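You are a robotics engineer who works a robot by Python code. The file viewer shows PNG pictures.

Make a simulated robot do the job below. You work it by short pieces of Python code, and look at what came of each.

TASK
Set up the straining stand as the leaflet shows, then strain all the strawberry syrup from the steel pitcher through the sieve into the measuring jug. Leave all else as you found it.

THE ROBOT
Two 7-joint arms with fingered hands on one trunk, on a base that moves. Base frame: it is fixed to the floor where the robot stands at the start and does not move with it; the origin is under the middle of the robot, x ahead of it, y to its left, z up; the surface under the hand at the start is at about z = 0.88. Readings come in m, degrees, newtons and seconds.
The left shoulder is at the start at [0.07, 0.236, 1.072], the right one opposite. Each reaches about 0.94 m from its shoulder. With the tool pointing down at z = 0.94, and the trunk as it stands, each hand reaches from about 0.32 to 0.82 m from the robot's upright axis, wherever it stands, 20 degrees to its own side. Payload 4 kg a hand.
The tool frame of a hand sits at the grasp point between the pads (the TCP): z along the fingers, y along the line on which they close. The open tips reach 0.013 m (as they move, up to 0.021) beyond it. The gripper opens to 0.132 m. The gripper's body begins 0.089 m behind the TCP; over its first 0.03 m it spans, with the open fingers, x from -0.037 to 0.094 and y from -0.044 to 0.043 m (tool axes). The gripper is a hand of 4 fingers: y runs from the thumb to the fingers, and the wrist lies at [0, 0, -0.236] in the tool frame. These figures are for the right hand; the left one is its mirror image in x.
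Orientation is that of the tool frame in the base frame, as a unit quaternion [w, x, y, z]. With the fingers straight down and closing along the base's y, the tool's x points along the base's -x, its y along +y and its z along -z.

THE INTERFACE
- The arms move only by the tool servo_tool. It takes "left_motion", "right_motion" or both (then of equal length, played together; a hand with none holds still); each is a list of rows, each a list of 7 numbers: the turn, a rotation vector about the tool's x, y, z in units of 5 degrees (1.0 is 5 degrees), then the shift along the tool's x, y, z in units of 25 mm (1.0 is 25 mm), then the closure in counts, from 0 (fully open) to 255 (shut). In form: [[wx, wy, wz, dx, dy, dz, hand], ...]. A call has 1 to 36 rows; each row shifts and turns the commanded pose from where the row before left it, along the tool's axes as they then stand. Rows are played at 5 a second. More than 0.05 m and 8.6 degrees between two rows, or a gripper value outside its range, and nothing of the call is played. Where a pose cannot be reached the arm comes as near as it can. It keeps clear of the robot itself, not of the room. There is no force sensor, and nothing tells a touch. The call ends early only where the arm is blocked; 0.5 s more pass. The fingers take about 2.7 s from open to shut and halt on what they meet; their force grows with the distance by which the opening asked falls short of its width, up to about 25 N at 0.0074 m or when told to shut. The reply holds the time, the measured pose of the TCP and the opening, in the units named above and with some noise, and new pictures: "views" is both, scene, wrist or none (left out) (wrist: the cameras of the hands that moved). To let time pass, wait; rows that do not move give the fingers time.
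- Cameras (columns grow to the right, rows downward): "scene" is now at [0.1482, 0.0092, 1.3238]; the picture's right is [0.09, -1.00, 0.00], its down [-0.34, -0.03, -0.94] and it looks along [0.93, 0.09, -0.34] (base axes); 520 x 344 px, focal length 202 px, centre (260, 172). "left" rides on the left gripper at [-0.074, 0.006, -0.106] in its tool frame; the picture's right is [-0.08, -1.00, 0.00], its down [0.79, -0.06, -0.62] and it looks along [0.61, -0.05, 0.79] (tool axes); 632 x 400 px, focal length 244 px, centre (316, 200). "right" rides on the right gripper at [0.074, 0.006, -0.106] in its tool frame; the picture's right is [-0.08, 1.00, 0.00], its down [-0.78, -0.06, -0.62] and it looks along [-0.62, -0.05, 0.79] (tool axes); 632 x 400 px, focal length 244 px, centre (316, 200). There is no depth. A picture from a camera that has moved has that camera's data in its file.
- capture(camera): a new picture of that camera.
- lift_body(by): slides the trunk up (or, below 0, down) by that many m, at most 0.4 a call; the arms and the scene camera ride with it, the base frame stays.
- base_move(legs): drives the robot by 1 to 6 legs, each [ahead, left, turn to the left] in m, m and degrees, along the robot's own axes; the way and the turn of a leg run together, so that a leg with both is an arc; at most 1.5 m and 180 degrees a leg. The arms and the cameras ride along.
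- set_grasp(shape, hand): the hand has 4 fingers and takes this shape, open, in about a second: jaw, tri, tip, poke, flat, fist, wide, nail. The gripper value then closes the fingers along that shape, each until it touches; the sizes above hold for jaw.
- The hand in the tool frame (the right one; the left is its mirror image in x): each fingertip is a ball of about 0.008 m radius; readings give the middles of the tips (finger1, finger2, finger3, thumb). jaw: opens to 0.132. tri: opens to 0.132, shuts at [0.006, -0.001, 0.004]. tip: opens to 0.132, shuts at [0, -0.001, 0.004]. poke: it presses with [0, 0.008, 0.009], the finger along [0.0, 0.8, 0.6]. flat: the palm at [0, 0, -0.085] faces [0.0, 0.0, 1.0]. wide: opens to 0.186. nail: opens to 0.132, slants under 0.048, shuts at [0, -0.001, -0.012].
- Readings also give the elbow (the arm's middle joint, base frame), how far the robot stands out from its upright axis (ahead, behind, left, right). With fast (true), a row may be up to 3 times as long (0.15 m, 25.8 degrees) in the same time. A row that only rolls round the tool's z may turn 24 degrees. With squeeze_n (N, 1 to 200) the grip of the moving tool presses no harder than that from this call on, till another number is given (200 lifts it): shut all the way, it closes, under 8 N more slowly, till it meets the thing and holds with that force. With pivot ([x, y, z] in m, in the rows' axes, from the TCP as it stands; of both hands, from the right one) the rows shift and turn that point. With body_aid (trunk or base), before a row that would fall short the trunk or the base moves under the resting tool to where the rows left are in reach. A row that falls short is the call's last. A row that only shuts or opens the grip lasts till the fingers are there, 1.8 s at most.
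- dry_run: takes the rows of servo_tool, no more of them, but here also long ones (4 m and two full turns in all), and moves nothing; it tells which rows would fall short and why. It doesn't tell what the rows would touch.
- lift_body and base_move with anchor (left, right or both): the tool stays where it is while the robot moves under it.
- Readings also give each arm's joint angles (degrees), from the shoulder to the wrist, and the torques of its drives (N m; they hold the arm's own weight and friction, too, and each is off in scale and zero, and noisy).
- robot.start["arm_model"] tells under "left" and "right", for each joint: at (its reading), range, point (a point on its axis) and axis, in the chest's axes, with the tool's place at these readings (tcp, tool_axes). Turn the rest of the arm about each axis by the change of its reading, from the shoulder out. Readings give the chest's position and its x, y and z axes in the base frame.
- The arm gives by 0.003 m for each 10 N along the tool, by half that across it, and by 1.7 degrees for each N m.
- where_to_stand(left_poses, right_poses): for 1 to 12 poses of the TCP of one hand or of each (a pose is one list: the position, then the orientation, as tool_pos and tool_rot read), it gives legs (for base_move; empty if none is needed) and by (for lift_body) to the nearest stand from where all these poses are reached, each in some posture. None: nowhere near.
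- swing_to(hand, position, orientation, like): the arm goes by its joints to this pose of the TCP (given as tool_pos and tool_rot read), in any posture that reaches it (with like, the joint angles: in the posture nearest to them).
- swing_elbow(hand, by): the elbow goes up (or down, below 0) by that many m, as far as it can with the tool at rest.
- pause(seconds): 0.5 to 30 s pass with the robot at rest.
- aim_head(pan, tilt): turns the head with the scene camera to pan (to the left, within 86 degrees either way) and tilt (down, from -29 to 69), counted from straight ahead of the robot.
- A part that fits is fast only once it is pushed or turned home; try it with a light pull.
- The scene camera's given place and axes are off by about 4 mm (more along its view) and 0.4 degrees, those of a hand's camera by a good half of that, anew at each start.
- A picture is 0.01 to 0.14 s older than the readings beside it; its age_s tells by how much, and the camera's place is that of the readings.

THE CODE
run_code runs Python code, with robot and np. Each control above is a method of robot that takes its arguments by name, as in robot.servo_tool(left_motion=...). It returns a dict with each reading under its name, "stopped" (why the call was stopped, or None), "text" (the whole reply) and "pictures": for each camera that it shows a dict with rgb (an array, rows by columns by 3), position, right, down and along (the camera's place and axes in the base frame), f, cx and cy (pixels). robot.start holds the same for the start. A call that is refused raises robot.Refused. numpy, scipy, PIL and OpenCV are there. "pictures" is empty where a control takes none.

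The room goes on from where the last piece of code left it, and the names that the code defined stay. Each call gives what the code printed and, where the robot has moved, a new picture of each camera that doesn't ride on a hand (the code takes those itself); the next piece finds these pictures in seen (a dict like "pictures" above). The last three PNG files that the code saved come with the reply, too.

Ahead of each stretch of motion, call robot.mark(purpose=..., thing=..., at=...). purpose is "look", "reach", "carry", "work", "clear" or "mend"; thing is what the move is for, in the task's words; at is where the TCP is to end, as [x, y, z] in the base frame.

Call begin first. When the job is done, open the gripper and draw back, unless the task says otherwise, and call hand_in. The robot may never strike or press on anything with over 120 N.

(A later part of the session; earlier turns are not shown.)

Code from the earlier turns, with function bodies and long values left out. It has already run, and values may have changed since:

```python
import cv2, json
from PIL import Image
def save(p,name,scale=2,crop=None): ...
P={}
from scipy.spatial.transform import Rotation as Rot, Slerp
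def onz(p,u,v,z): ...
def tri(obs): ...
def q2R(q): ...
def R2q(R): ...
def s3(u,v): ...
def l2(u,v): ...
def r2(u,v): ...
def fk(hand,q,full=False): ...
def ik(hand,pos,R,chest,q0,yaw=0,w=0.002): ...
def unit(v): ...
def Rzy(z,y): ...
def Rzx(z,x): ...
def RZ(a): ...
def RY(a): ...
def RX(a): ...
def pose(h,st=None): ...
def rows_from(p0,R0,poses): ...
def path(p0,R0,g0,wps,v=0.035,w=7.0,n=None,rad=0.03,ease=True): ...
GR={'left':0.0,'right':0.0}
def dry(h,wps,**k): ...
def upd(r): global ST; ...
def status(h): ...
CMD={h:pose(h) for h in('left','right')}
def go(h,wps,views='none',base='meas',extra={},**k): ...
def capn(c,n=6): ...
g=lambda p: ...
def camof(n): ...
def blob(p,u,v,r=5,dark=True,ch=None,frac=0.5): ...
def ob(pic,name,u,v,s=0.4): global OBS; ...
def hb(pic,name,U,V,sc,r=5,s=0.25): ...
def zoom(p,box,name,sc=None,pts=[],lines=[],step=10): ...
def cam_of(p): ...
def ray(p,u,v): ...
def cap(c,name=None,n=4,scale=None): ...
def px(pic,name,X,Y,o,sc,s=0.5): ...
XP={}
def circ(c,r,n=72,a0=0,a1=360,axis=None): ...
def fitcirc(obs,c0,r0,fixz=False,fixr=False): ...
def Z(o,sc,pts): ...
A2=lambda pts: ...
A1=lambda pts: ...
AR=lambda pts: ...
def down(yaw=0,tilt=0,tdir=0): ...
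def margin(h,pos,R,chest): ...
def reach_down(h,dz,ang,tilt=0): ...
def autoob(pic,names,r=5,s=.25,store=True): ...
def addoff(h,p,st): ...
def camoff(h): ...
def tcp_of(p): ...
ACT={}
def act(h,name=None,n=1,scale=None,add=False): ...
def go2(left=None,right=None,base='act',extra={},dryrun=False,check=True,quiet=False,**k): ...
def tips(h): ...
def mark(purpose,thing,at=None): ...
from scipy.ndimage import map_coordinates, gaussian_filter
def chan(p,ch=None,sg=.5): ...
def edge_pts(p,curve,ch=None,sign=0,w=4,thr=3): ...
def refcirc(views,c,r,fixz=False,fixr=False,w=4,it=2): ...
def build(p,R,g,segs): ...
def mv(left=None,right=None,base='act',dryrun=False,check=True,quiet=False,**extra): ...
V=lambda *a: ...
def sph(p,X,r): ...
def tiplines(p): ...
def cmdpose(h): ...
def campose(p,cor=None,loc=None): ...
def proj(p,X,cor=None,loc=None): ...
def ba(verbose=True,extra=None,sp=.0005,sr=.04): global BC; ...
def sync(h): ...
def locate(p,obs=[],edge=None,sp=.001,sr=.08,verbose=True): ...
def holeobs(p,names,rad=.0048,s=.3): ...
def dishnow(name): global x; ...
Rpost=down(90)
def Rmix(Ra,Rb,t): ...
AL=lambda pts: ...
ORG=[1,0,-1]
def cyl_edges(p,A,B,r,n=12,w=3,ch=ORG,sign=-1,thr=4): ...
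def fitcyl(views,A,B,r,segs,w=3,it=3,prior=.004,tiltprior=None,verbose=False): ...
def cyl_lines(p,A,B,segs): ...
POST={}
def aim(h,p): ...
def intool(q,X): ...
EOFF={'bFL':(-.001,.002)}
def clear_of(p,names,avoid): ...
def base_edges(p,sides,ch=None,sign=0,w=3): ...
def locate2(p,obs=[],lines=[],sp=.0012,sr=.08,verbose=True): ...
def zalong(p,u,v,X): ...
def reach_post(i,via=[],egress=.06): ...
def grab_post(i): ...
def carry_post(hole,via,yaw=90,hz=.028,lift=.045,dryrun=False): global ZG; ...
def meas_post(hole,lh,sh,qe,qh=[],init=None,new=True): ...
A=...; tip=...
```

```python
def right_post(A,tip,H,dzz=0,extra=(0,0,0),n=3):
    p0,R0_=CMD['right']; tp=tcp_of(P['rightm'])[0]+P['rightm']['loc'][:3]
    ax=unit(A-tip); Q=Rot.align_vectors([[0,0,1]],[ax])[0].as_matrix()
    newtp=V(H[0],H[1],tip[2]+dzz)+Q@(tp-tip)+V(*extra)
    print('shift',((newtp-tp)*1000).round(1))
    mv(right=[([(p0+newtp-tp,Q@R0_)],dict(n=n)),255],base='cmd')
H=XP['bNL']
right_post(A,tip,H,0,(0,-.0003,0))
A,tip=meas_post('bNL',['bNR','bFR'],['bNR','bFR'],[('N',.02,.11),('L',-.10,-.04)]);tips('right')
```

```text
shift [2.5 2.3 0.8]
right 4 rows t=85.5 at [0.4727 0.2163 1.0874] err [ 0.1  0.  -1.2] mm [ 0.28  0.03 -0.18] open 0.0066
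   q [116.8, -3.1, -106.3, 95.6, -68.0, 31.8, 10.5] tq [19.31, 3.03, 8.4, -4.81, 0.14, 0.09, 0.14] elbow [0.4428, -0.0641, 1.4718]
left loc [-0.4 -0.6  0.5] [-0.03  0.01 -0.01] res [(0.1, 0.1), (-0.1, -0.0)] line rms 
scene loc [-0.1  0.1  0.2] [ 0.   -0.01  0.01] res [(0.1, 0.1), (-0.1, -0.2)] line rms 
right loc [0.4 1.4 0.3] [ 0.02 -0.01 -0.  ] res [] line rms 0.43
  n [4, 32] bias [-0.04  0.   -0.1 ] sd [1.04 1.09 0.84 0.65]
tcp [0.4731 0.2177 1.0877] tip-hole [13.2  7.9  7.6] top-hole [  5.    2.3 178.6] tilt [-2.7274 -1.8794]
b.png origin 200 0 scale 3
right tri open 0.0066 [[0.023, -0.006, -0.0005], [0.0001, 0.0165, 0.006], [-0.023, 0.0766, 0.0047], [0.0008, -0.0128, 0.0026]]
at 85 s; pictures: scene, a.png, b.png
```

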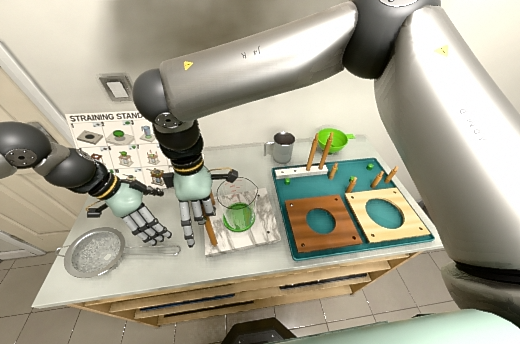

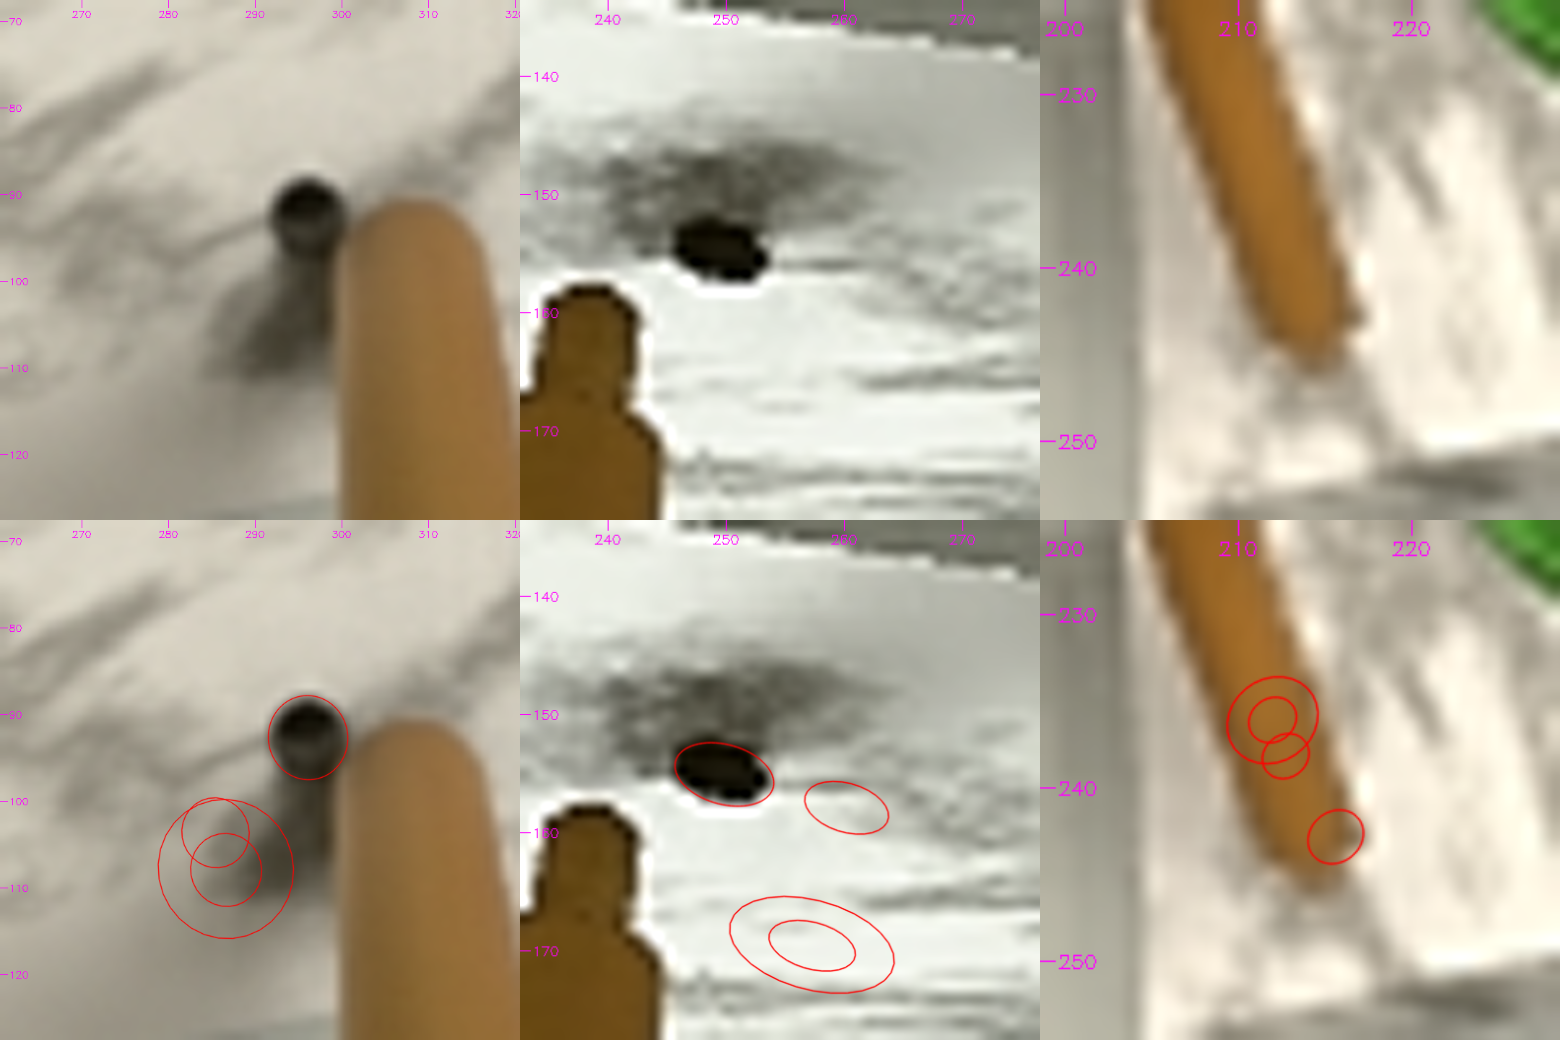

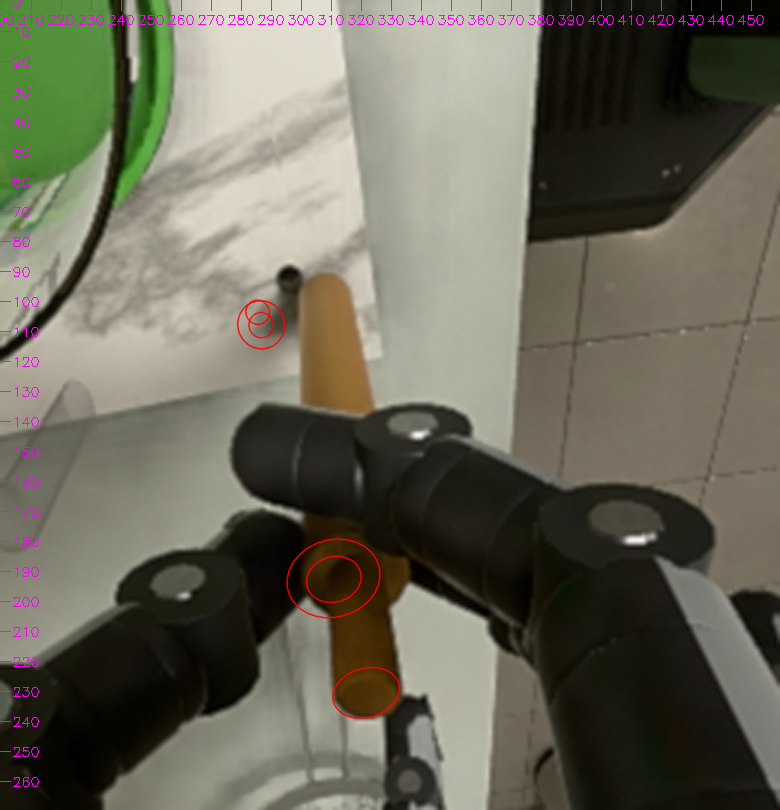

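```python
def coarse_cyl(views,A,B,segs,rng_=.03,step=.0015,r=.008):
    best=(-1e9,None); Gs=[chan(p,ORG,.7) for p in views]
    for dx in np.arange(-rng_,rng_+1e-6,step):
        for dy in np.arange(-rng_,rng_+1e-6,step):
            b=B+[dx,dy,0]; sc=0
            for p,G,sg in zip(views,Gs,segs):
                z0,z1,rr=sg[0]; zs=np.linspace(z0,z1,8); C=A+(b-A)*((zs-A[2])/(b[2]-A[2]))[:,None]
                o=campose(p)[0]; s_=unit(np.cross(A-b,C[0]-o))
                uv=proj(p,np.concatenate([C+k*rr*s_ for k in(-1.5,-.65,.65,1.5)]))
                val=map_coordinates(G,[uv[:,1],uv[:,0]],order=1,mode='nearest').reshape(4,-1).mean(1)
                sc+=val[1]+val[2]-val[0]-val[3]
            if sc>best[0]: best=(sc,b)
    return best[1]
def meas_post(hole,lh,sh,qe,qh=[],new=True):
    H=XP[hole]
    if new: act('right','rightm',n=2);act('left','leftm',n=3);cap('scene','scenem',n=4)
    q,p,s=P['rightm'],P['leftm'],P['scenem']
    locate2(p,holeobs(p,lh));locate2(s,holeobs(s,sh,s=.2))
    locate2(q,holeobs(q,qh),base_edges(q,qe))
    tp,tR=tcp_of(q); tp=tp+q['loc'][:3]; dz=tp[2]-ZG
    T=np.array(q['st']['right_fingertips']); G0=tp+tR@((T[1]+T[3])/2)
    A=G0.copy();B=V(G0[0],G0[1],.91+dz)
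    segs=[[(.912+dz,1.02+dz,.008)],[(.910+dz,.955+dz,.008)],[(.915+dz,1.0+dz,.008)]]
    B=coarse_cyl([p,q,s],A,B,segs)
    A,B,data=fitcyl([p,q,s],A,B,.008,segs,w=3,verbose=True,prior=.0015)
    tip=B+(A-B)*(-.021)/(A[2]-B[2])
    print('tcp',tp,'tip-hole',((tip-H)*1000).round(1),'top-hole',((A-H)*1000).round(1),'tilt',np.degrees(unit(A-B)[:2]))
    sg=[(.889+dz,.906+dz,.0042),(.906+dz,1.064+dz,.008),(1.064+dz,1.0925+dz,.0047)]
    ims=[]
    for pp,hw in((q,30),(p,22),(s,15)):
        c=proj(pp,(H+tip)/2); im=zoom(pp,(c[0]-hw,c[1]-hw,c[0]+hw,c[1]+hw),None,12,lines=cyl_lines(pp,A,B,sg)+[proj(pp,circ(H,.005))]); 
        im0=zoom(pp,(c[0]-hw,c[1]-hw,c[0]+hw,c[1]+hw),None,12)
        ims.append(np.vstack([cv2.resize(im0,(400,400)),cv2.resize(im,(400,400))]))
    b=zoom(q,(230,0,410,270),None,3,lines=cyl_lines(q,A,B,sg))[:800]
    Image.fromarray(np.hstack(ims+[b])).save('a.png');tips('right')
    return A,tip
A,tip=meas_post('bNL',['bNL','bNR','bFR'],['bNR','bFR'],[('N',.02,.11),('L',-.10,-.04)],new=False)
```

```text
left loc [-0.6 -2.   0.8] [0.01 0.03 0.02] res [(-0.2, 2.9), (0.1, -0.2), (0.1, -0.2)] line rms 
scene loc [-0.1  0.1  0.3] [ 0.   -0.01  0.01] res [(0.1, 0.2), (-0.1, -0.2)] line rms 
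right loc [0.3 1.5 0.3] [ 0.02 -0.01  0.  ] res [] line rms 1.13
  n [41, 16, 32] bias [ 0.6   0.57 -0.17] sd [0.41 1.31 0.15 0.67]
tcp [0.473  0.2178 1.0877] tip-hole [-11.5  -0.2   7.5] top-hole [  0.3   1.1 175.6] tilt [4.0196 0.4617]
right tri open 0.0066 [[0.023, -0.006, -0.0005], [0.0001, 0.0165, 0.006], [-0.023, 0.0766, 0.0047], [0.0008, -0.0128, 0.0026]]
at 85 s; pictures: a.png
```

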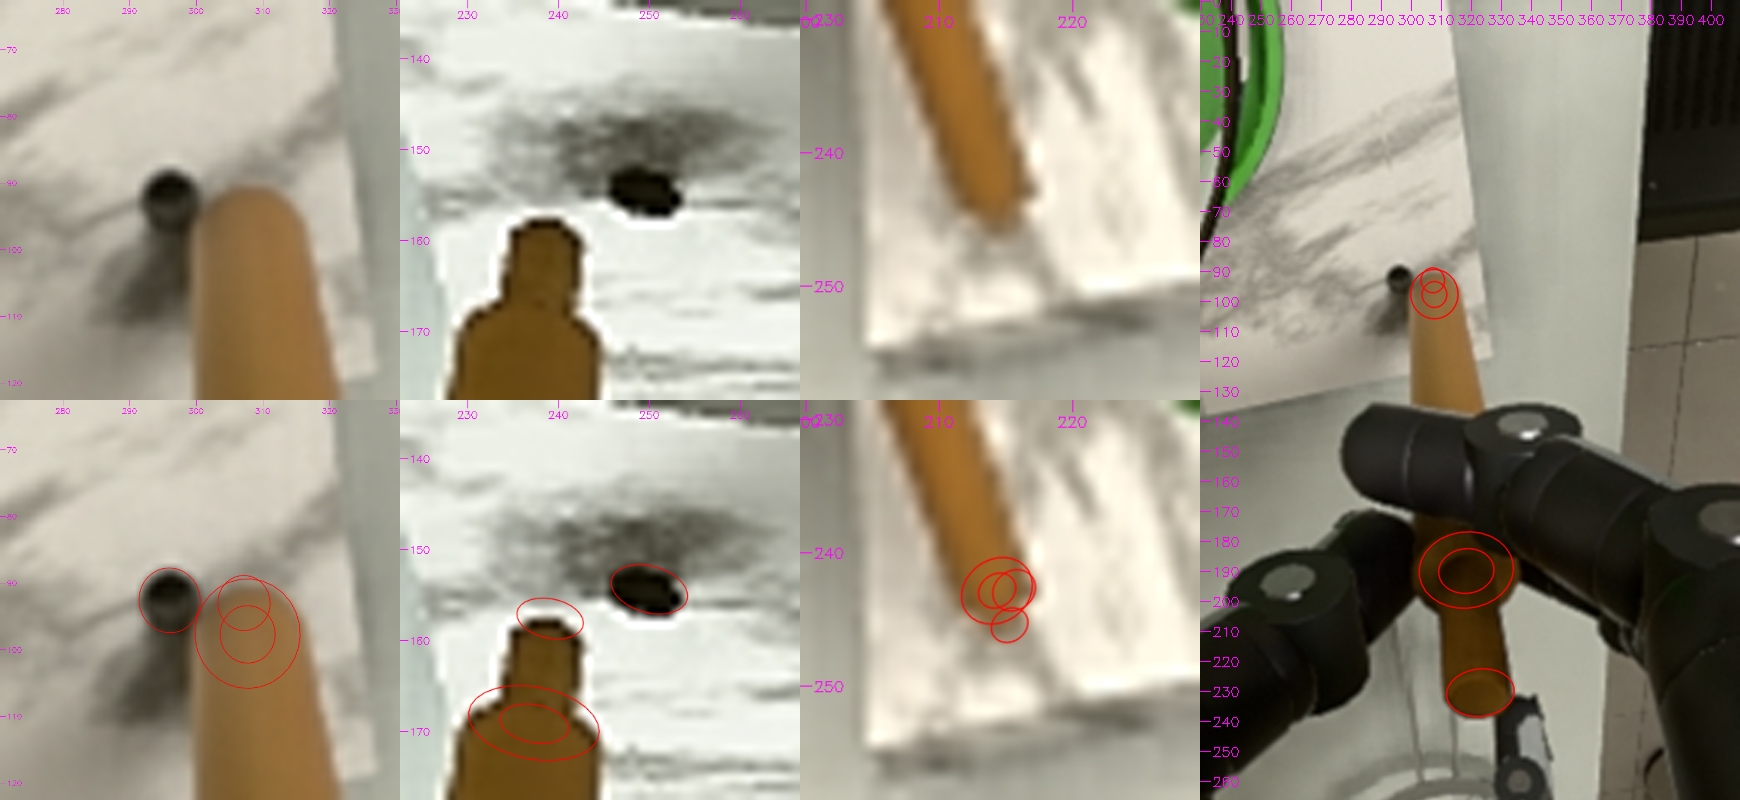

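```python
right_post(A,tip,H,-.003,(.0003,0,0),n=2)
A,tip=meas_post('bNL',['bNR','bFR'],['bNR','bFR'],[('N',.02,.11),('L',-.10,-.04)])
```

```text
shift [-0.3 -1.2 -2.3]
right 3 rows t=86.4 at [0.473  0.2158 1.0853] err [ 0.7  0.7 -0.9] mm [ 0.08 -0.26 -0.18] open 0.006
   q [117.4, -2.6, -105.5, 99.5, -67.5, 26.9, 13.7] tq [19.1, 3.64, 8.83, -4.95, 0.04, 0.19, 0.04] elbow [0.4396, -0.0656, 1.4725]
left loc [-0.3 -0.8  0.5] [-0.03  0.01 -0.01] res [(0.1, 0.1), (-0.2, -0.0)] line rms 
scene loc [-0.2  0.1  0.2] [ 0.   -0.01  0.01] res [(0.1, 0.2), (-0.1, -0.2)] line rms 
right loc [-0.4  1.3  0.4] [0.02 0.01 0.01] res [] line rms 0.38
  n [40, 16, 32] bias [ 0.62  0.62 -0.23] sd [0.44 1.4  0.19 0.73]
tcp [0.4726 0.2171 1.0857] tip-hole [-11.   -0.4   5.6] top-hole [  1.5   0.2 173.2] tilt [4.2614 0.195 ]
right tri open 0.006 [[0.0222, -0.0008, 0.0018], [0.0, 0.0153, 0.0051], [-0.023, 0.0766, 0.0047], [0.0, -0.0143, 0.0038]]
at 86 s; pictures: scene, a.png
```

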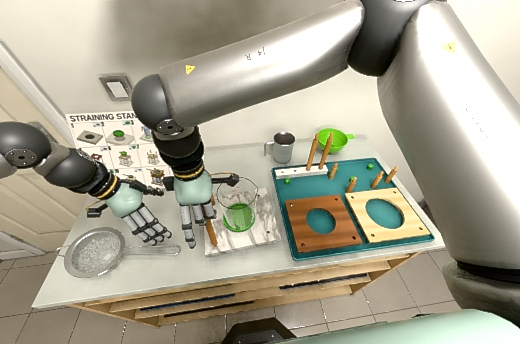

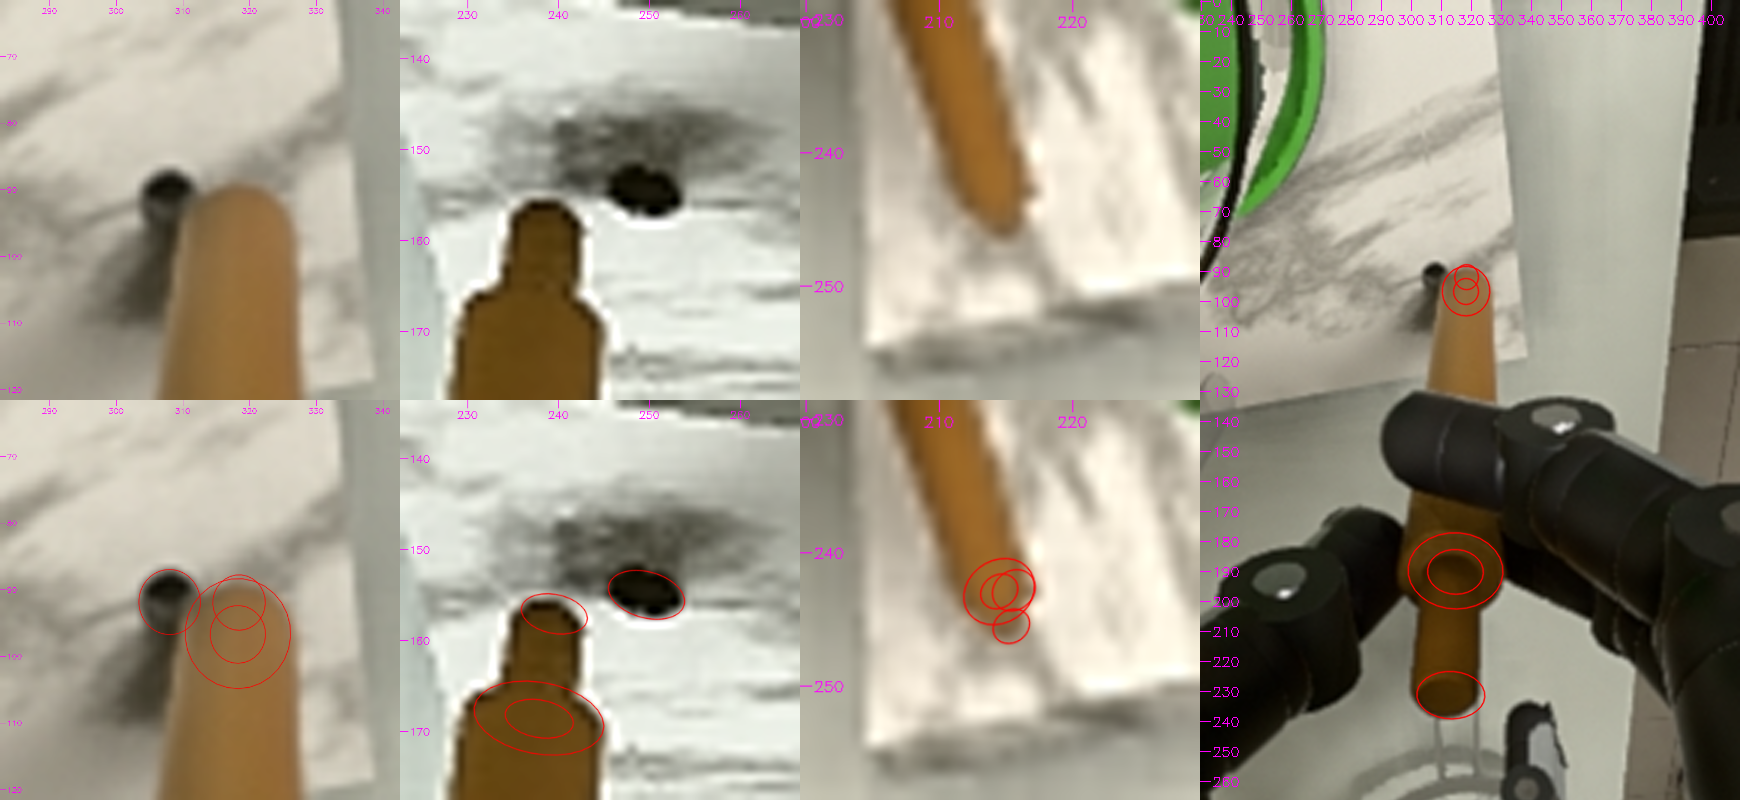

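```python
def post_in(A,tip,H,depth=.005,extra=(0,0,0),n=2,full=True,zoff=.002):
    p0,R0_=CMD['right']; tp=tcp_of(P['rightm'])[0]+P['rightm']['loc'][:3]
    ax=unit(A-tip); Q=Rot.align_vectors([[0,0,1]],[ax])[0].as_matrix() if full else np.eye(3)
    h=tip[2]+zoff-H[2]
    newtp=V(H[0],H[1],tip[2])+Q@(tp-tip)+V(*extra); d=newtp-tp
    print('shift',(d*1000).round(1),'h',h)
    mv(right=[([(p0+d-[0,0,max(0,h-.006)],Q@R0_)],dict(n=n)),([(p0+d-[0,0,h+depth],)],dict(n=3,ease=False))],base='cmd')
def show_hole(hole):
    H=XP[hole];q=act('right','rightm',n=1);p=act('left','leftm',n=2);s=cap('scene','scenem',n=2);ims=[]
    for pp,hw in((q,40),(p,25),(s,18)):
        c=proj(pp,H+[0,0,.01]); ims.append(cv2.resize(zoom(pp,(c[0]-hw,c[1]-hw,c[0]+hw,c[1]+hw),None,12),(500,500)))
    Image.fromarray(np.hstack(ims)).save('a.png');tips('right')
post_in(A,tip,H,extra=(.001,0,0))
show_hole('bNL')
```

```text
shift [-0.8 -0.2  0.6] h 0.0075842350249312185
right 5 rows t=87.7 at [0.4714 0.216  1.072 ] err [-0.1  1.1 -2.2] mm [-0.06 -0.03 -0.15] open 0.0059
   q [116.9, -3.0, -105.7, 102.8, -67.0, 21.1, 16.9] tq [18.52, 2.98, 8.46, -5.12, 0.13, -0.04, 0.1] elbow [0.4424, -0.0651, 1.4719]
right tri open 0.0059 [[0.0222, -0.0008, 0.0018], [0.0, 0.0153, 0.0051], [-0.023, 0.0766, 0.0047], [0.0, -0.0143, 0.0038]]
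at 88 s; pictures: scene, a.png
```

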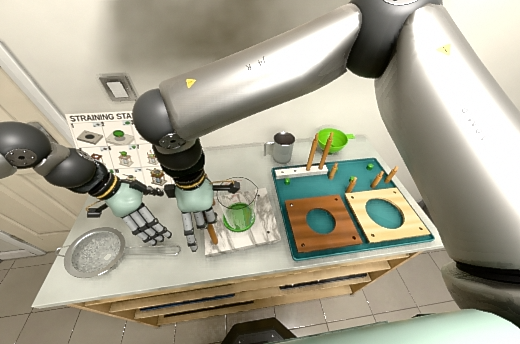

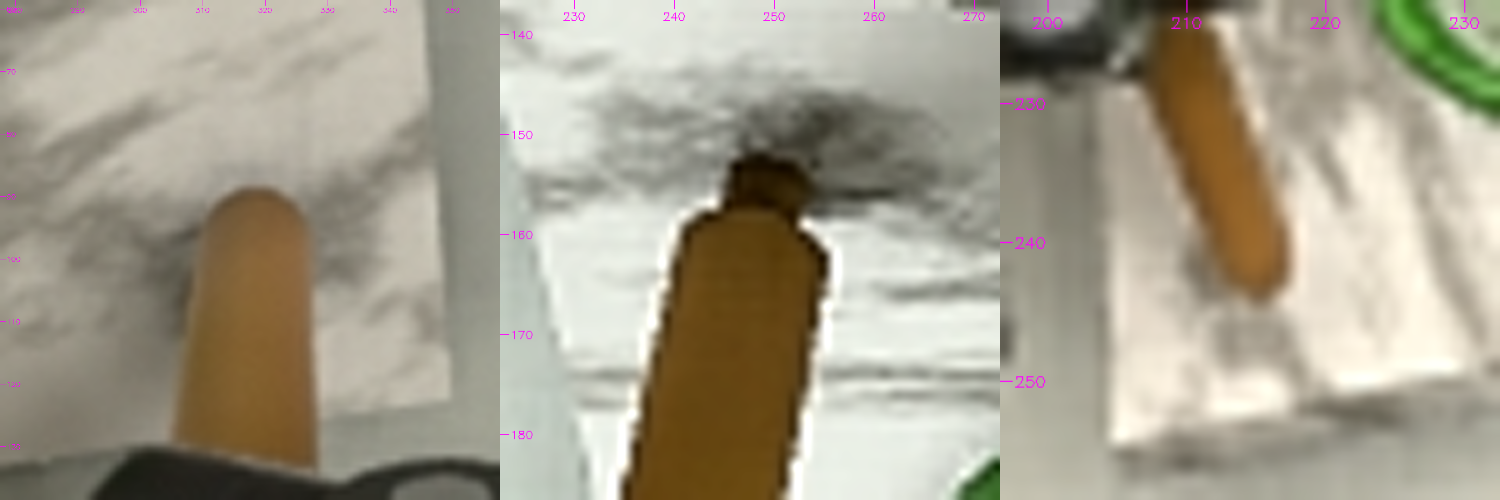

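```python
def push_post(hole,dz,dxy=(0,0)):
    H=XP[hole];p0=CMD['right'][0]
    mark('work','long post',[H[0],H[1],ACT['right'][0][2]-dz+.004])
    mv(right=[([(p0+[dxy[0],dxy[1],-dz],)],dict(n=4,ease=False)),255],base='cmd')
def seat(hole,lh):
    H=XP[hole];p=act('left','leftm',n=3);locate2(p,holeobs(p,lh));ims=[]
    for z,r in((H[2],.008),(1.066,.008),(1.0942,.004)):
        c=proj(p,V(H[0],H[1],z)); ims.append(cv2.resize(zoom(p,(c[0]-18,c[1]-18,c[0]+18,c[1]+18),None,12,lines=[proj(p,circ(V(H[0],H[1],z),r))]),(500,500)))
    Image.fromarray(np.hstack(ims)).save('a.png');tips('right')
push_post('bNL',.0155,(-.0015,-.0005))
seat('bNL',['bNR','bFR'])
```

```text
right 5 rows t=89.2 at [0.4708 0.2157 1.0598] err [0.8 1.2 1.1] mm [ 0.19 -0.08 -0.14] open 0.0069
   q [116.3, -3.3, -107.3, 103.1, -65.3, 20.0, 17.4] tq [15.73, 2.85, 5.49, -3.63, -0.14, 0.09, 0.03] elbow [0.4428, -0.0631, 1.4684]
left loc [-0.3 -0.6  0.5] [-0.02  0.01 -0.01] res [(0.1, 0.1), (-0.1, -0.0)] line rms 
right tri open 0.0069 [[0.0237, -0.0053, -0.0006], [0.0, 0.0153, 0.0051], [-0.0233, 0.0782, 0.0036], [-0.0004, -0.0148, 0.003]]
at 89 s; pictures: scene, a.png
```

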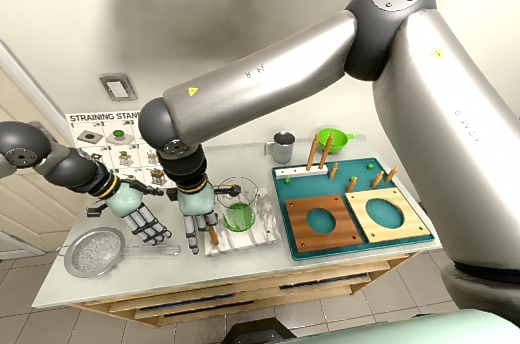

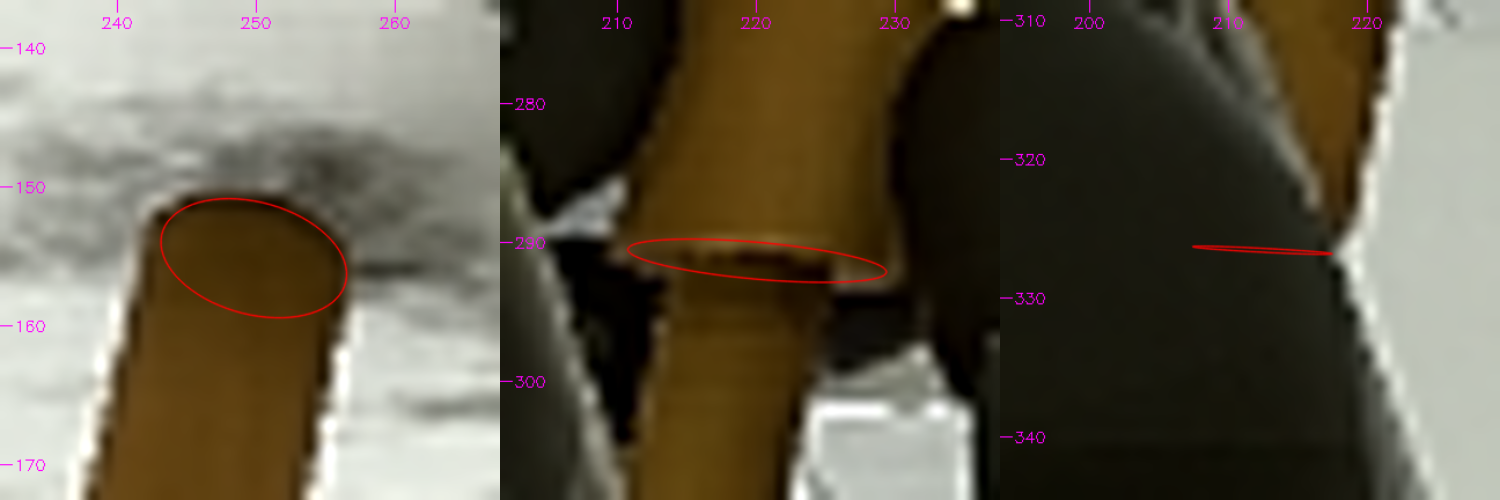

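```python
GP=233
def grab_post(i):
    A=POST[i][0]; q=act('right','rightp',n=1)
    t=aim('right',[A[0],A[1],1.056])
    mv(right=[([(t,Rpost,190)],dict(n=4)),GP,GP],base='cmd',squeeze_n=200);tips('right')
    q2=act('right','rightg',n=1)
    a=zoom(q,(220,40,420,270),None,4,lines=cyl_lines(q,*POST[i],[(.906,1.064,.008),(1.064,1.0915,.0047)])+tiplines(q))
    b=zoom(q2,(220,40,420,270),None,4,lines=cyl_lines(q2,*POST[i],[(.906,1.064,.008),(1.064,1.0915,.0047)])+tiplines(q2))
    Image.fromarray(np.hstack([a,b])).save('a.png')
reach_post(3,[(.60,.03)])
print(ACT['right'][0][:2]-POST[3][0][:2])
if np.abs(ACT['right'][0][:2]-POST[3][0][:2]).max()<.006: grab_post(3)
```

```text
right 18 rows t=94.4 at [ 0.735  -0.1684  1.0996] err [-1.1 -2.4 -0.4] mm [ 0.06 -0.05 -0.02] open 0.044
   q [117.4, 20.4, -138.0, 60.5, -69.0, 40.2, -53.1] tq [25.61, -0.93, 5.66, -7.08, 0.11, -0.08, 0.14] elbow [0.4345, -0.2147, 1.4543]
[-0.0016 -0.0009]
right 6 rows t=97.3 at [ 0.7387 -0.1671  1.0554] err [ 1.1 -2.  -1.1] mm [ 0.   -0.01 -0.12] open 0.013
   q [112.9, 21.0, -136.9, 60.4, -65.9, 36.8, -51.3] tq [26.06, -0.74, 5.9, -6.85, 0.19, -0.15, 0.11] elbow [0.4451, -0.2179, 1.429]
right tri open 0.013 [[0.023, 0.004, 0.0007], [0.0, 0.0168, 0.0051], [-0.0238, 0.0899, -0.0022], [0.0003, -0.0125, 0.0015]]
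at 97 s; pictures: scene, a.png
```

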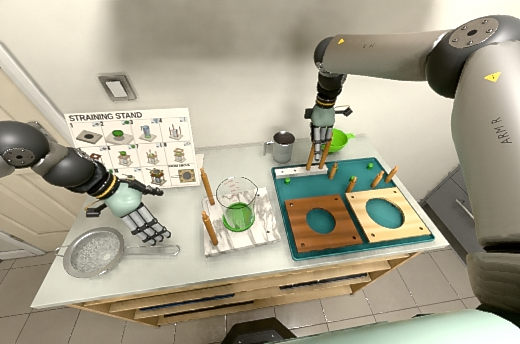

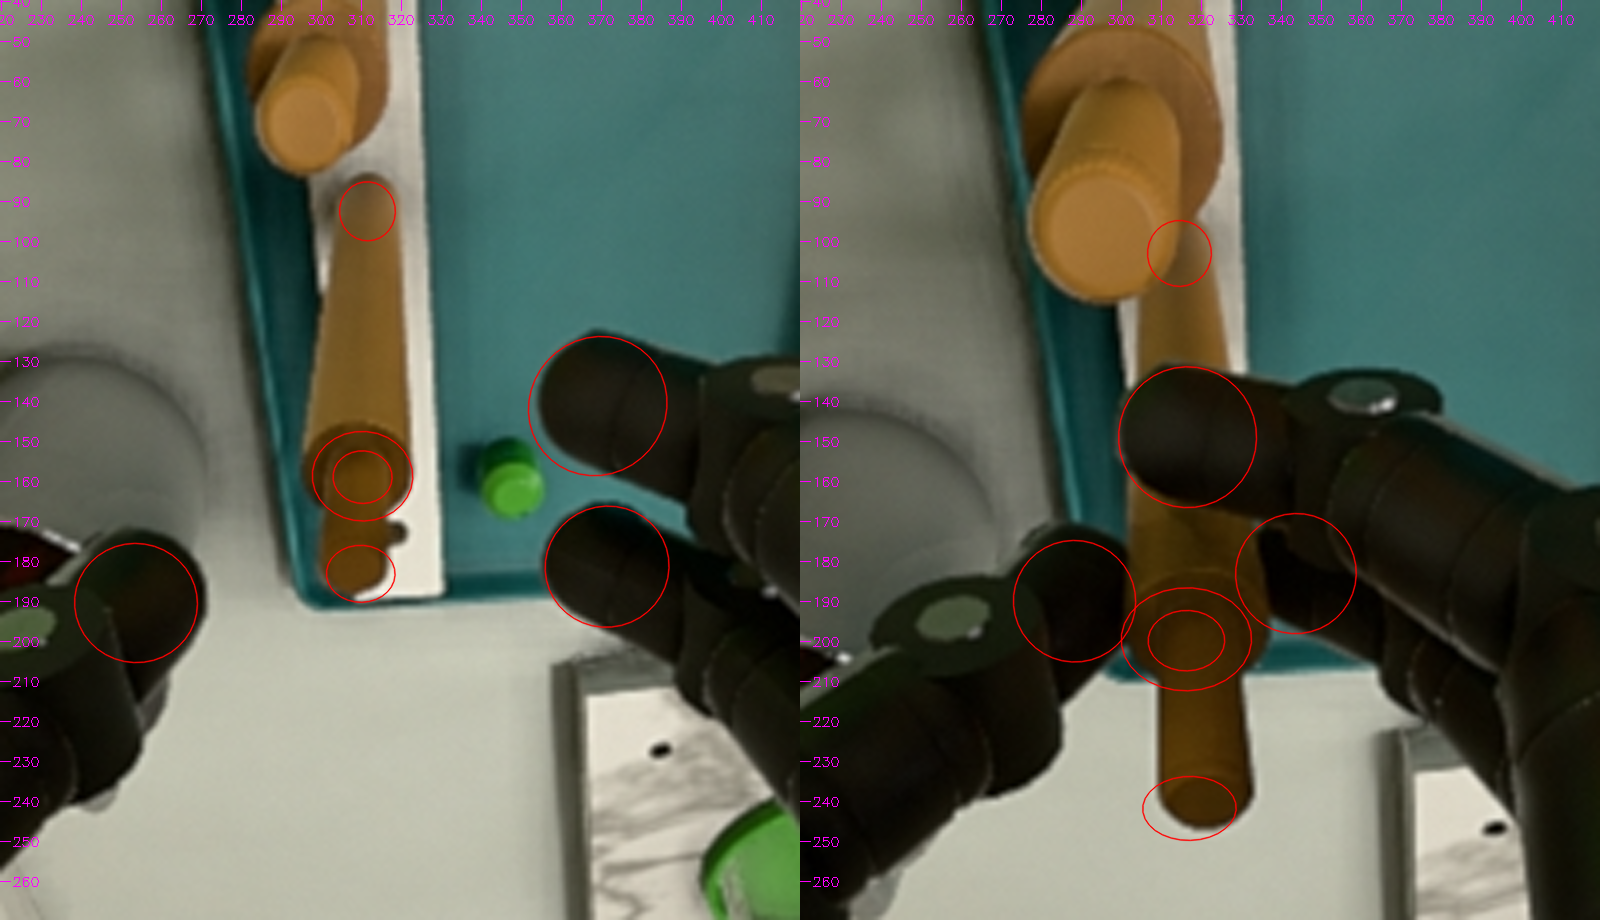

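```python
def carry_post(hole,via,yaw=90,hz=.028,lift=.045,dryrun=False):
    global ZG
    p0,R0_=CMD['right']; H=XP[hole]; ZG=ACT['right'][0][2]
    z0=p0[2]; R1=RZ(yaw-90)@Rpost
    wp=[(p0+[0,0,lift+.005],)]+[(V(v[0],v[1],z0+lift+.005),Rmix(R0_,R1,(i+1)/len(via))) for i,v in enumerate(via)]
    t=V(H[0],H[1],z0+hz)-V(*EOFF.get(hole,(0,0)),0)
    wp+=[(t+[0,0,lift-hz],R1),(t,R1)]
    mark('carry','long post',[H[0],H[1],z0])
    return mv(right=[([(p0+[0,0,.022],)],dict(n=2,ease=False)),(wp,dict(v=.033,rad=.03)),GR['right']],base='cmd',dryrun=dryrun)
def meas_post(hole,lh,sh,qe,qh=[],new=True,le=[('L',-.09,.09),('N',.03,.11)],se=[('N',-.1,.06)]):
    H=XP[hole]
    if new: act('right','rightm',n=2);act('left','leftm',n=3);cap('scene','scenem',n=4)
    q,p,s=P['rightm'],P['leftm'],P['scenem']
    locate2(p,holeobs(p,lh),base_edges(p,le));locate2(s,holeobs(s,sh,s=.2))
    locate2(q,holeobs(q,qh),base_edges(q,qe))
    tp,tR=tcp_of(q); tp=tp+q['loc'][:3]; dz=tp[2]-ZG
    T=np.array(q['st']['right_fingertips']); G0=tp+tR@((T[1]+T[3])/2)
    A=G0.copy();B=V(G0[0],G0[1],.91+dz)
    segs=[[(.912+dz,1.02+dz,.0085)],[(.910+dz,.955+dz,.0085)],[(.915+dz,1.0+dz,.0082)]]
    B=coarse_cyl([p,q,s],A,B,segs)
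    A,B,data=fitcyl([p,q,s],A,B,.008,segs,w=3,verbose=True,prior=.0015)
    tip=B+(A-B)*(-.021)/(A[2]-B[2])
    print('tcp',tp,'tip-hole',((tip-H)*1000).round(1),'top-hole',((A-H)*1000).round(1),'tilt',np.degrees(unit(A-B)[:2]))
    sg=[(.889+dz,.906+dz,.0042),(.906+dz,1.064+dz,.0085),(1.064+dz,1.0925+dz,.0047)]
    ims=[]
    for pp,hw in((q,30),(p,18),(s,15)):
        c=proj(pp,(H+tip)/2); im=zoom(pp,(c[0]-hw,c[1]-hw,c[0]+hw,c[1]+hw),None,12,lines=cyl_lines(pp,A,B,sg)+[proj(pp,circ(H,.005))]); 
        im0=zoom(pp,(c[0]-hw,c[1]-hw,c[0]+hw,c[1]+hw),None,12)
        ims.append(np.vstack([cv2.resize(im0,(400,400)),cv2.resize(im,(400,400))]))
    b=zoom(q,(230,0,410,270),None,3,lines=cyl_lines(q,A,B,sg))[:800]
    Image.fromarray(np.hstack(ims+[b])).save('a.png');tips('right')
    return A,tip
EOFF['bFR']=(0,0)
carry_post('bFR',[(.70,-.08),(.655,.02)],yaw=135,hz=.03)
H=XP['bFR']
A,tip=meas_post('bFR',['bNR'],['bNR','dFL','dFR'],[('F',-.115,-.04),('R',.04,.10)])
```

```text
right 14 rows t=100.6 at [0.6319 0.0572 1.0872] err [-0.2 -0.2  0.7] mm [-0.14  0.04 -0.21] open 0.0133
   q [120.6, 10.9, -123.8, 87.7, -63.8, 30.8, -59.7] tq [23.05, 1.3, 7.36, -6.07, 0.04, 0.07, 0.08] elbow [0.4363, -0.1528, 1.4803]
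left loc [ 0.1 -1.9  0.5] [-0.01 -0.05 -0.05] res [(-0.0, -0.1)] line rms 1.3
scene loc [-0.  -0.  -0.3] [0.   0.01 0.02] res [(0.1, 0.1), (0.0, 0.0), (-0.2, -0.1)] line rms 
right loc [-0.8  1.4  0.1] [0.02 0.01 0.01] res [] line rms 0.25
  n [25, 16, 32] bias [ 0.61 -0.08 -0.19] sd [1.14 1.26 0.65 0.73]
tcp [0.6311 0.0586 1.0873] tip-hole [ 4.7  1.8 13. ] top-hole [ -0.3  -0.4 175.2] tilt [-1.7696 -0.7803]
right tri open 0.0133 [[0.0228, 0.0102, 0.0043], [0.0001, 0.0156, 0.0057], [-0.0225, 0.09, -0.0035], [0.0, -0.015, 0.0026]]
at 101 s; pictures: scene, a.png
```

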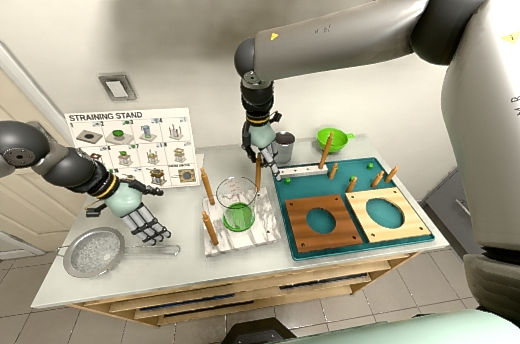

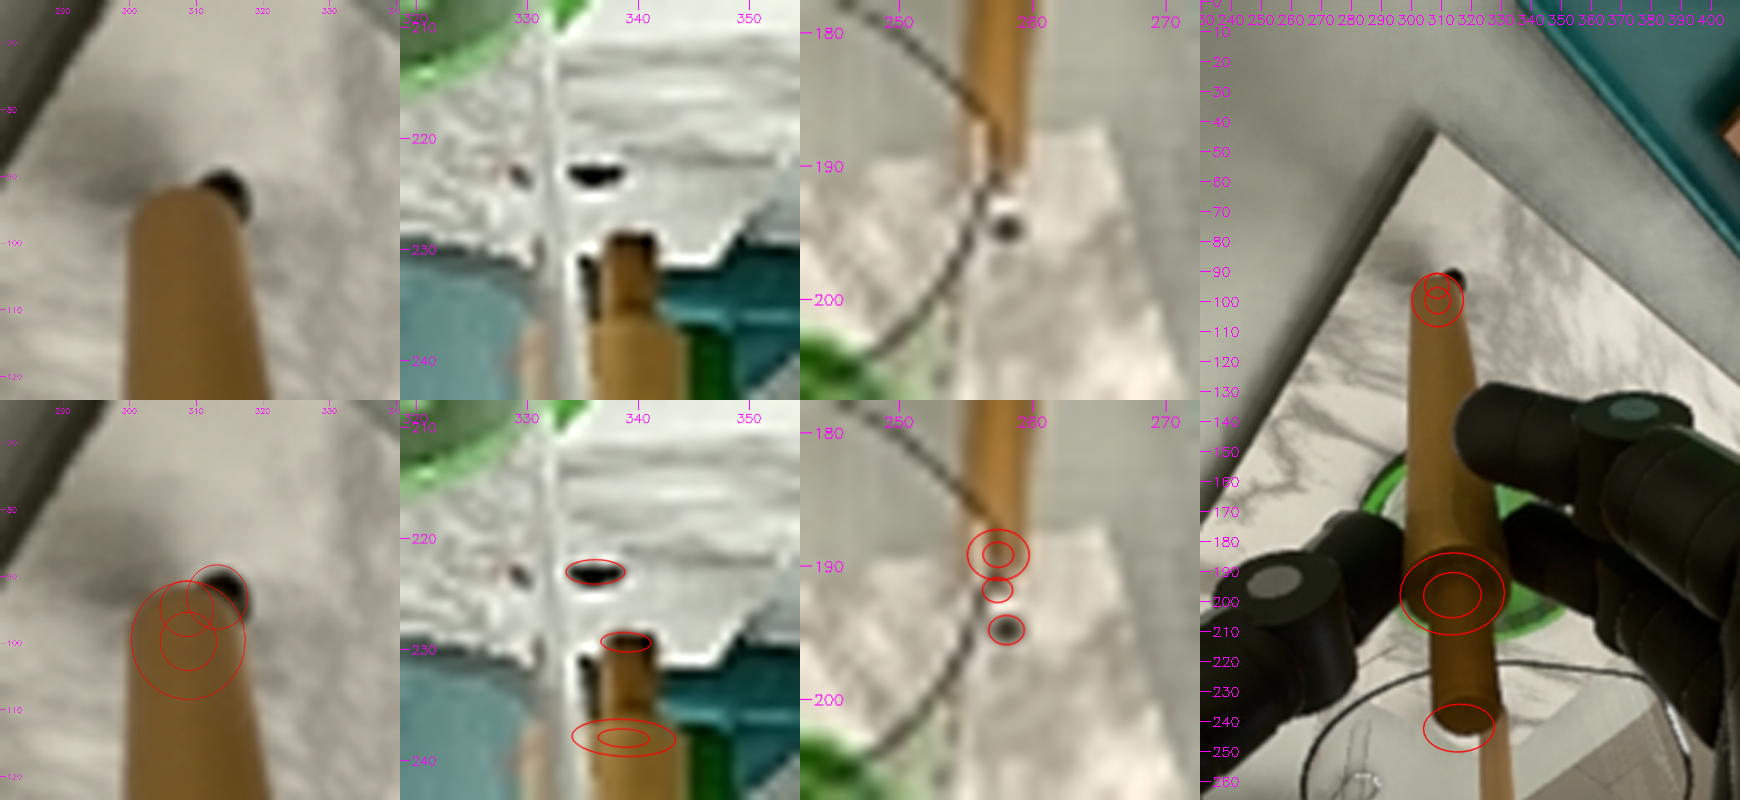

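```python
post_in(A,tip+[.0004,.0009,0],H,zoff=0.0)
show_hole('bFR')
```

```text
shift [0.5 0.5 0.1] h 0.013001069680632527
right 5 rows t=101.9 at [0.6332 0.0556 1.0669] err [ 0.6 -2.3 -1.7] mm [-0.19  0.15 -0.1 ] open 0.0132
   q [118.4, 8.7, -125.2, 84.6, -64.1, 32.1, -61.1] tq [23.37, 1.73, 7.32, -6.04, 0.06, -0.04, 0.18] elbow [0.4426, -0.1399, 1.4679]
right tri open 0.0132 [[0.0227, 0.0097, 0.0024], [0.0001, 0.0156, 0.0057], [-0.0235, 0.0795, 0.0038], [0.0, -0.015, 0.0026]]
at 102 s; pictures: scene, a.png
```

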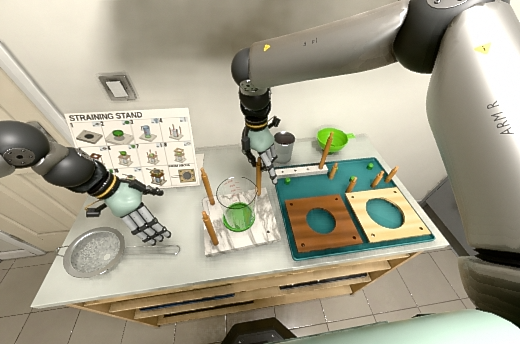

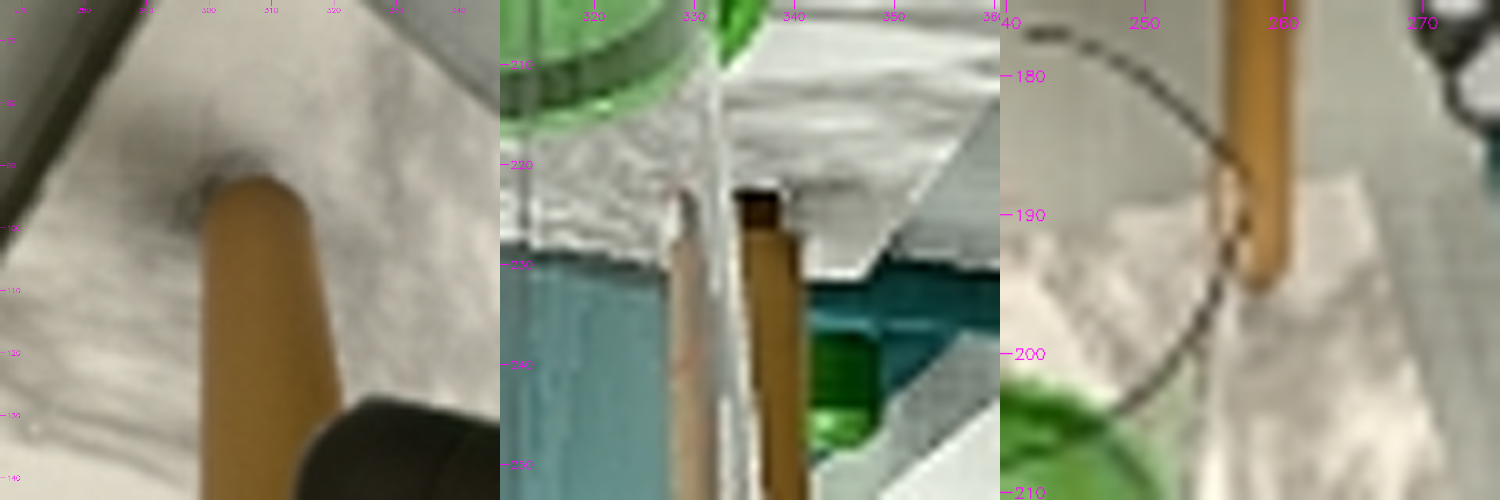

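```python
def seat(hole,lh):
    H=XP[hole];p=act('left','leftm',n=3);locate2(p,holeobs(p,lh),base_edges(p,[('L',-.09,.09),('N',.03,.11)]));ims=[]
    for z,r in((H[2],.0085),(1.066,.0085),(1.0942,.004)):
        c=proj(p,V(H[0],H[1],z)); ims.append(cv2.resize(zoom(p,(c[0]-15,c[1]-15,c[0]+15,c[1]+15),None,12,lines=[proj(p,circ(V(H[0],H[1],z),r))]),(500,500)))
    Image.fromarray(np.hstack(ims)).save('a.png');tips('right')
def push_post(hole,dz,dxy=(0,0)):
    H=XP[hole];p0=CMD['right'][0]
    mark('work','long post',[H[0],H[1],ACT['right'][0][2]-dz+.004])
    mv(right=[([(p0+[dxy[0],dxy[1],-dz],)],dict(n=4,ease=False)),GR['right']],base='cmd')
push_post('bFR',.0148,(0,.0005))
seat('bFR',['bNR'])
```

```text
right 5 rows t=103.0 at [0.6321 0.059  1.0559] err [-0.5  0.7  2.2] mm [-0.06 -0.02 -0.12] open 0.0132
   q [117.1, 8.7, -125.3, 84.7, -63.4, 30.8, -60.7] tq [19.88, 1.18, 4.98, -4.94, -0.15, -0.19, 0.16] elbow [0.4499, -0.1376, 1.4628]
left loc [-0.1 -0.6 -0.1] [ 0.01 -0.03 -0.05] res [(-0.1, -0.1)] line rms 0.49
right tri open 0.0132 [[0.0227, 0.0097, 0.0024], [-0.0007, 0.0149, 0.0051], [-0.0235, 0.0795, 0.0038], [0.0, -0.015, 0.0026]]
at 103 s; pictures: scene, a.png
```

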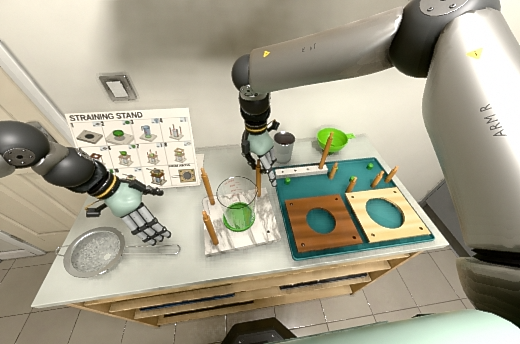

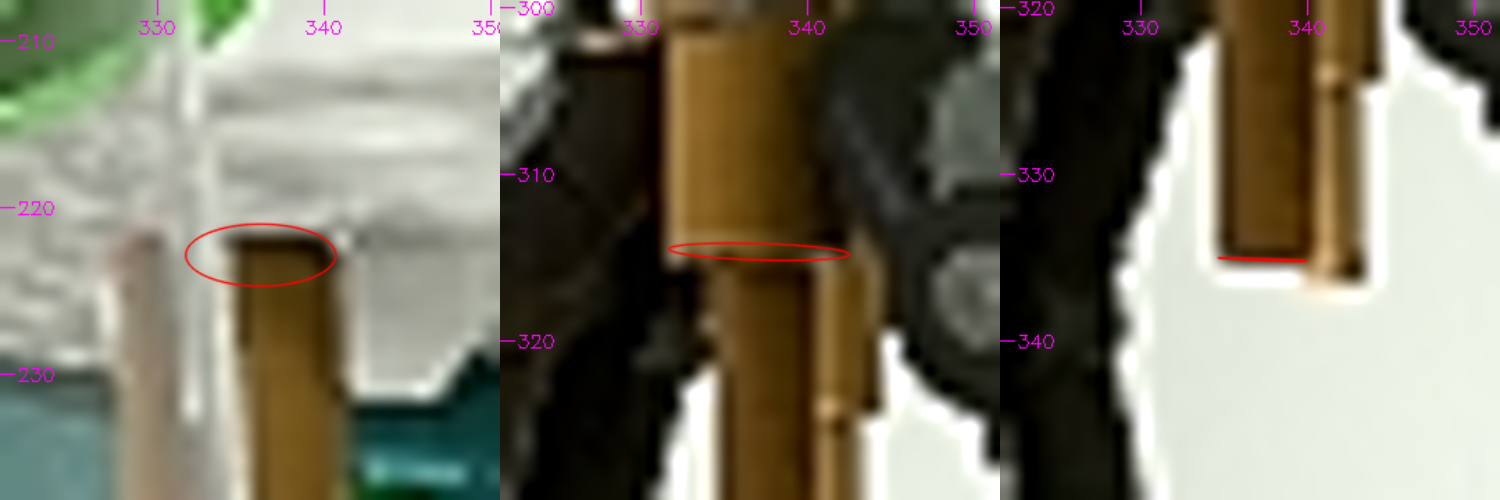

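```python
pa=P['leftm']
p0=CMD['right'][0]
mv(right=[([(p0+[0,0,-.003],)],dict(n=2,ease=False))],base='cmd')
seat('bFR',['bNR'])
def prof(p,u0,u1,v0,v1): return p['rgb'][v0:v1,u0:u1].astype(float).mean((1,2)).round()
for pp in(pa,P['leftm']): print(prof(pp,336,339,332,340),prof(pp,335,339,218,226))
```

```text
right 2 rows t=103.7 at [0.6316 0.0588 1.0516] err [-1.   0.5  0.9] mm [-0.22  0.11 -0.01] open 0.0132
   q [116.7, 8.6, -125.4, 84.6, -63.2, 30.5, -60.6] tq [20.34, 1.16, 4.94, -5.32, -0.12, -0.39, 0.16] elbow [0.4484, -0.1384, 1.4629]
left loc [-0.1 -0.4  0.1] [ 0.   -0.03 -0.04] res [(-0.0, -0.1)] line rms 0.41
right tri open 0.0132 [[0.0227, 0.0097, 0.0024], [-0.0007, 0.0149, 0.0051], [-0.0235, 0.0795, 0.0038], [0.0, -0.015, 0.0026]]
[ 58.  57.  60.  52. 255. 232. 228. 229.] [154. 168. 178. 176.  33.  48.  56.  55.]
[ 57.  58.  60.  46. 246. 238. 231. 232.] [157. 171. 178. 196.  28.  44.  54.  54.]
at 104 s; pictures: scene, a.png
```

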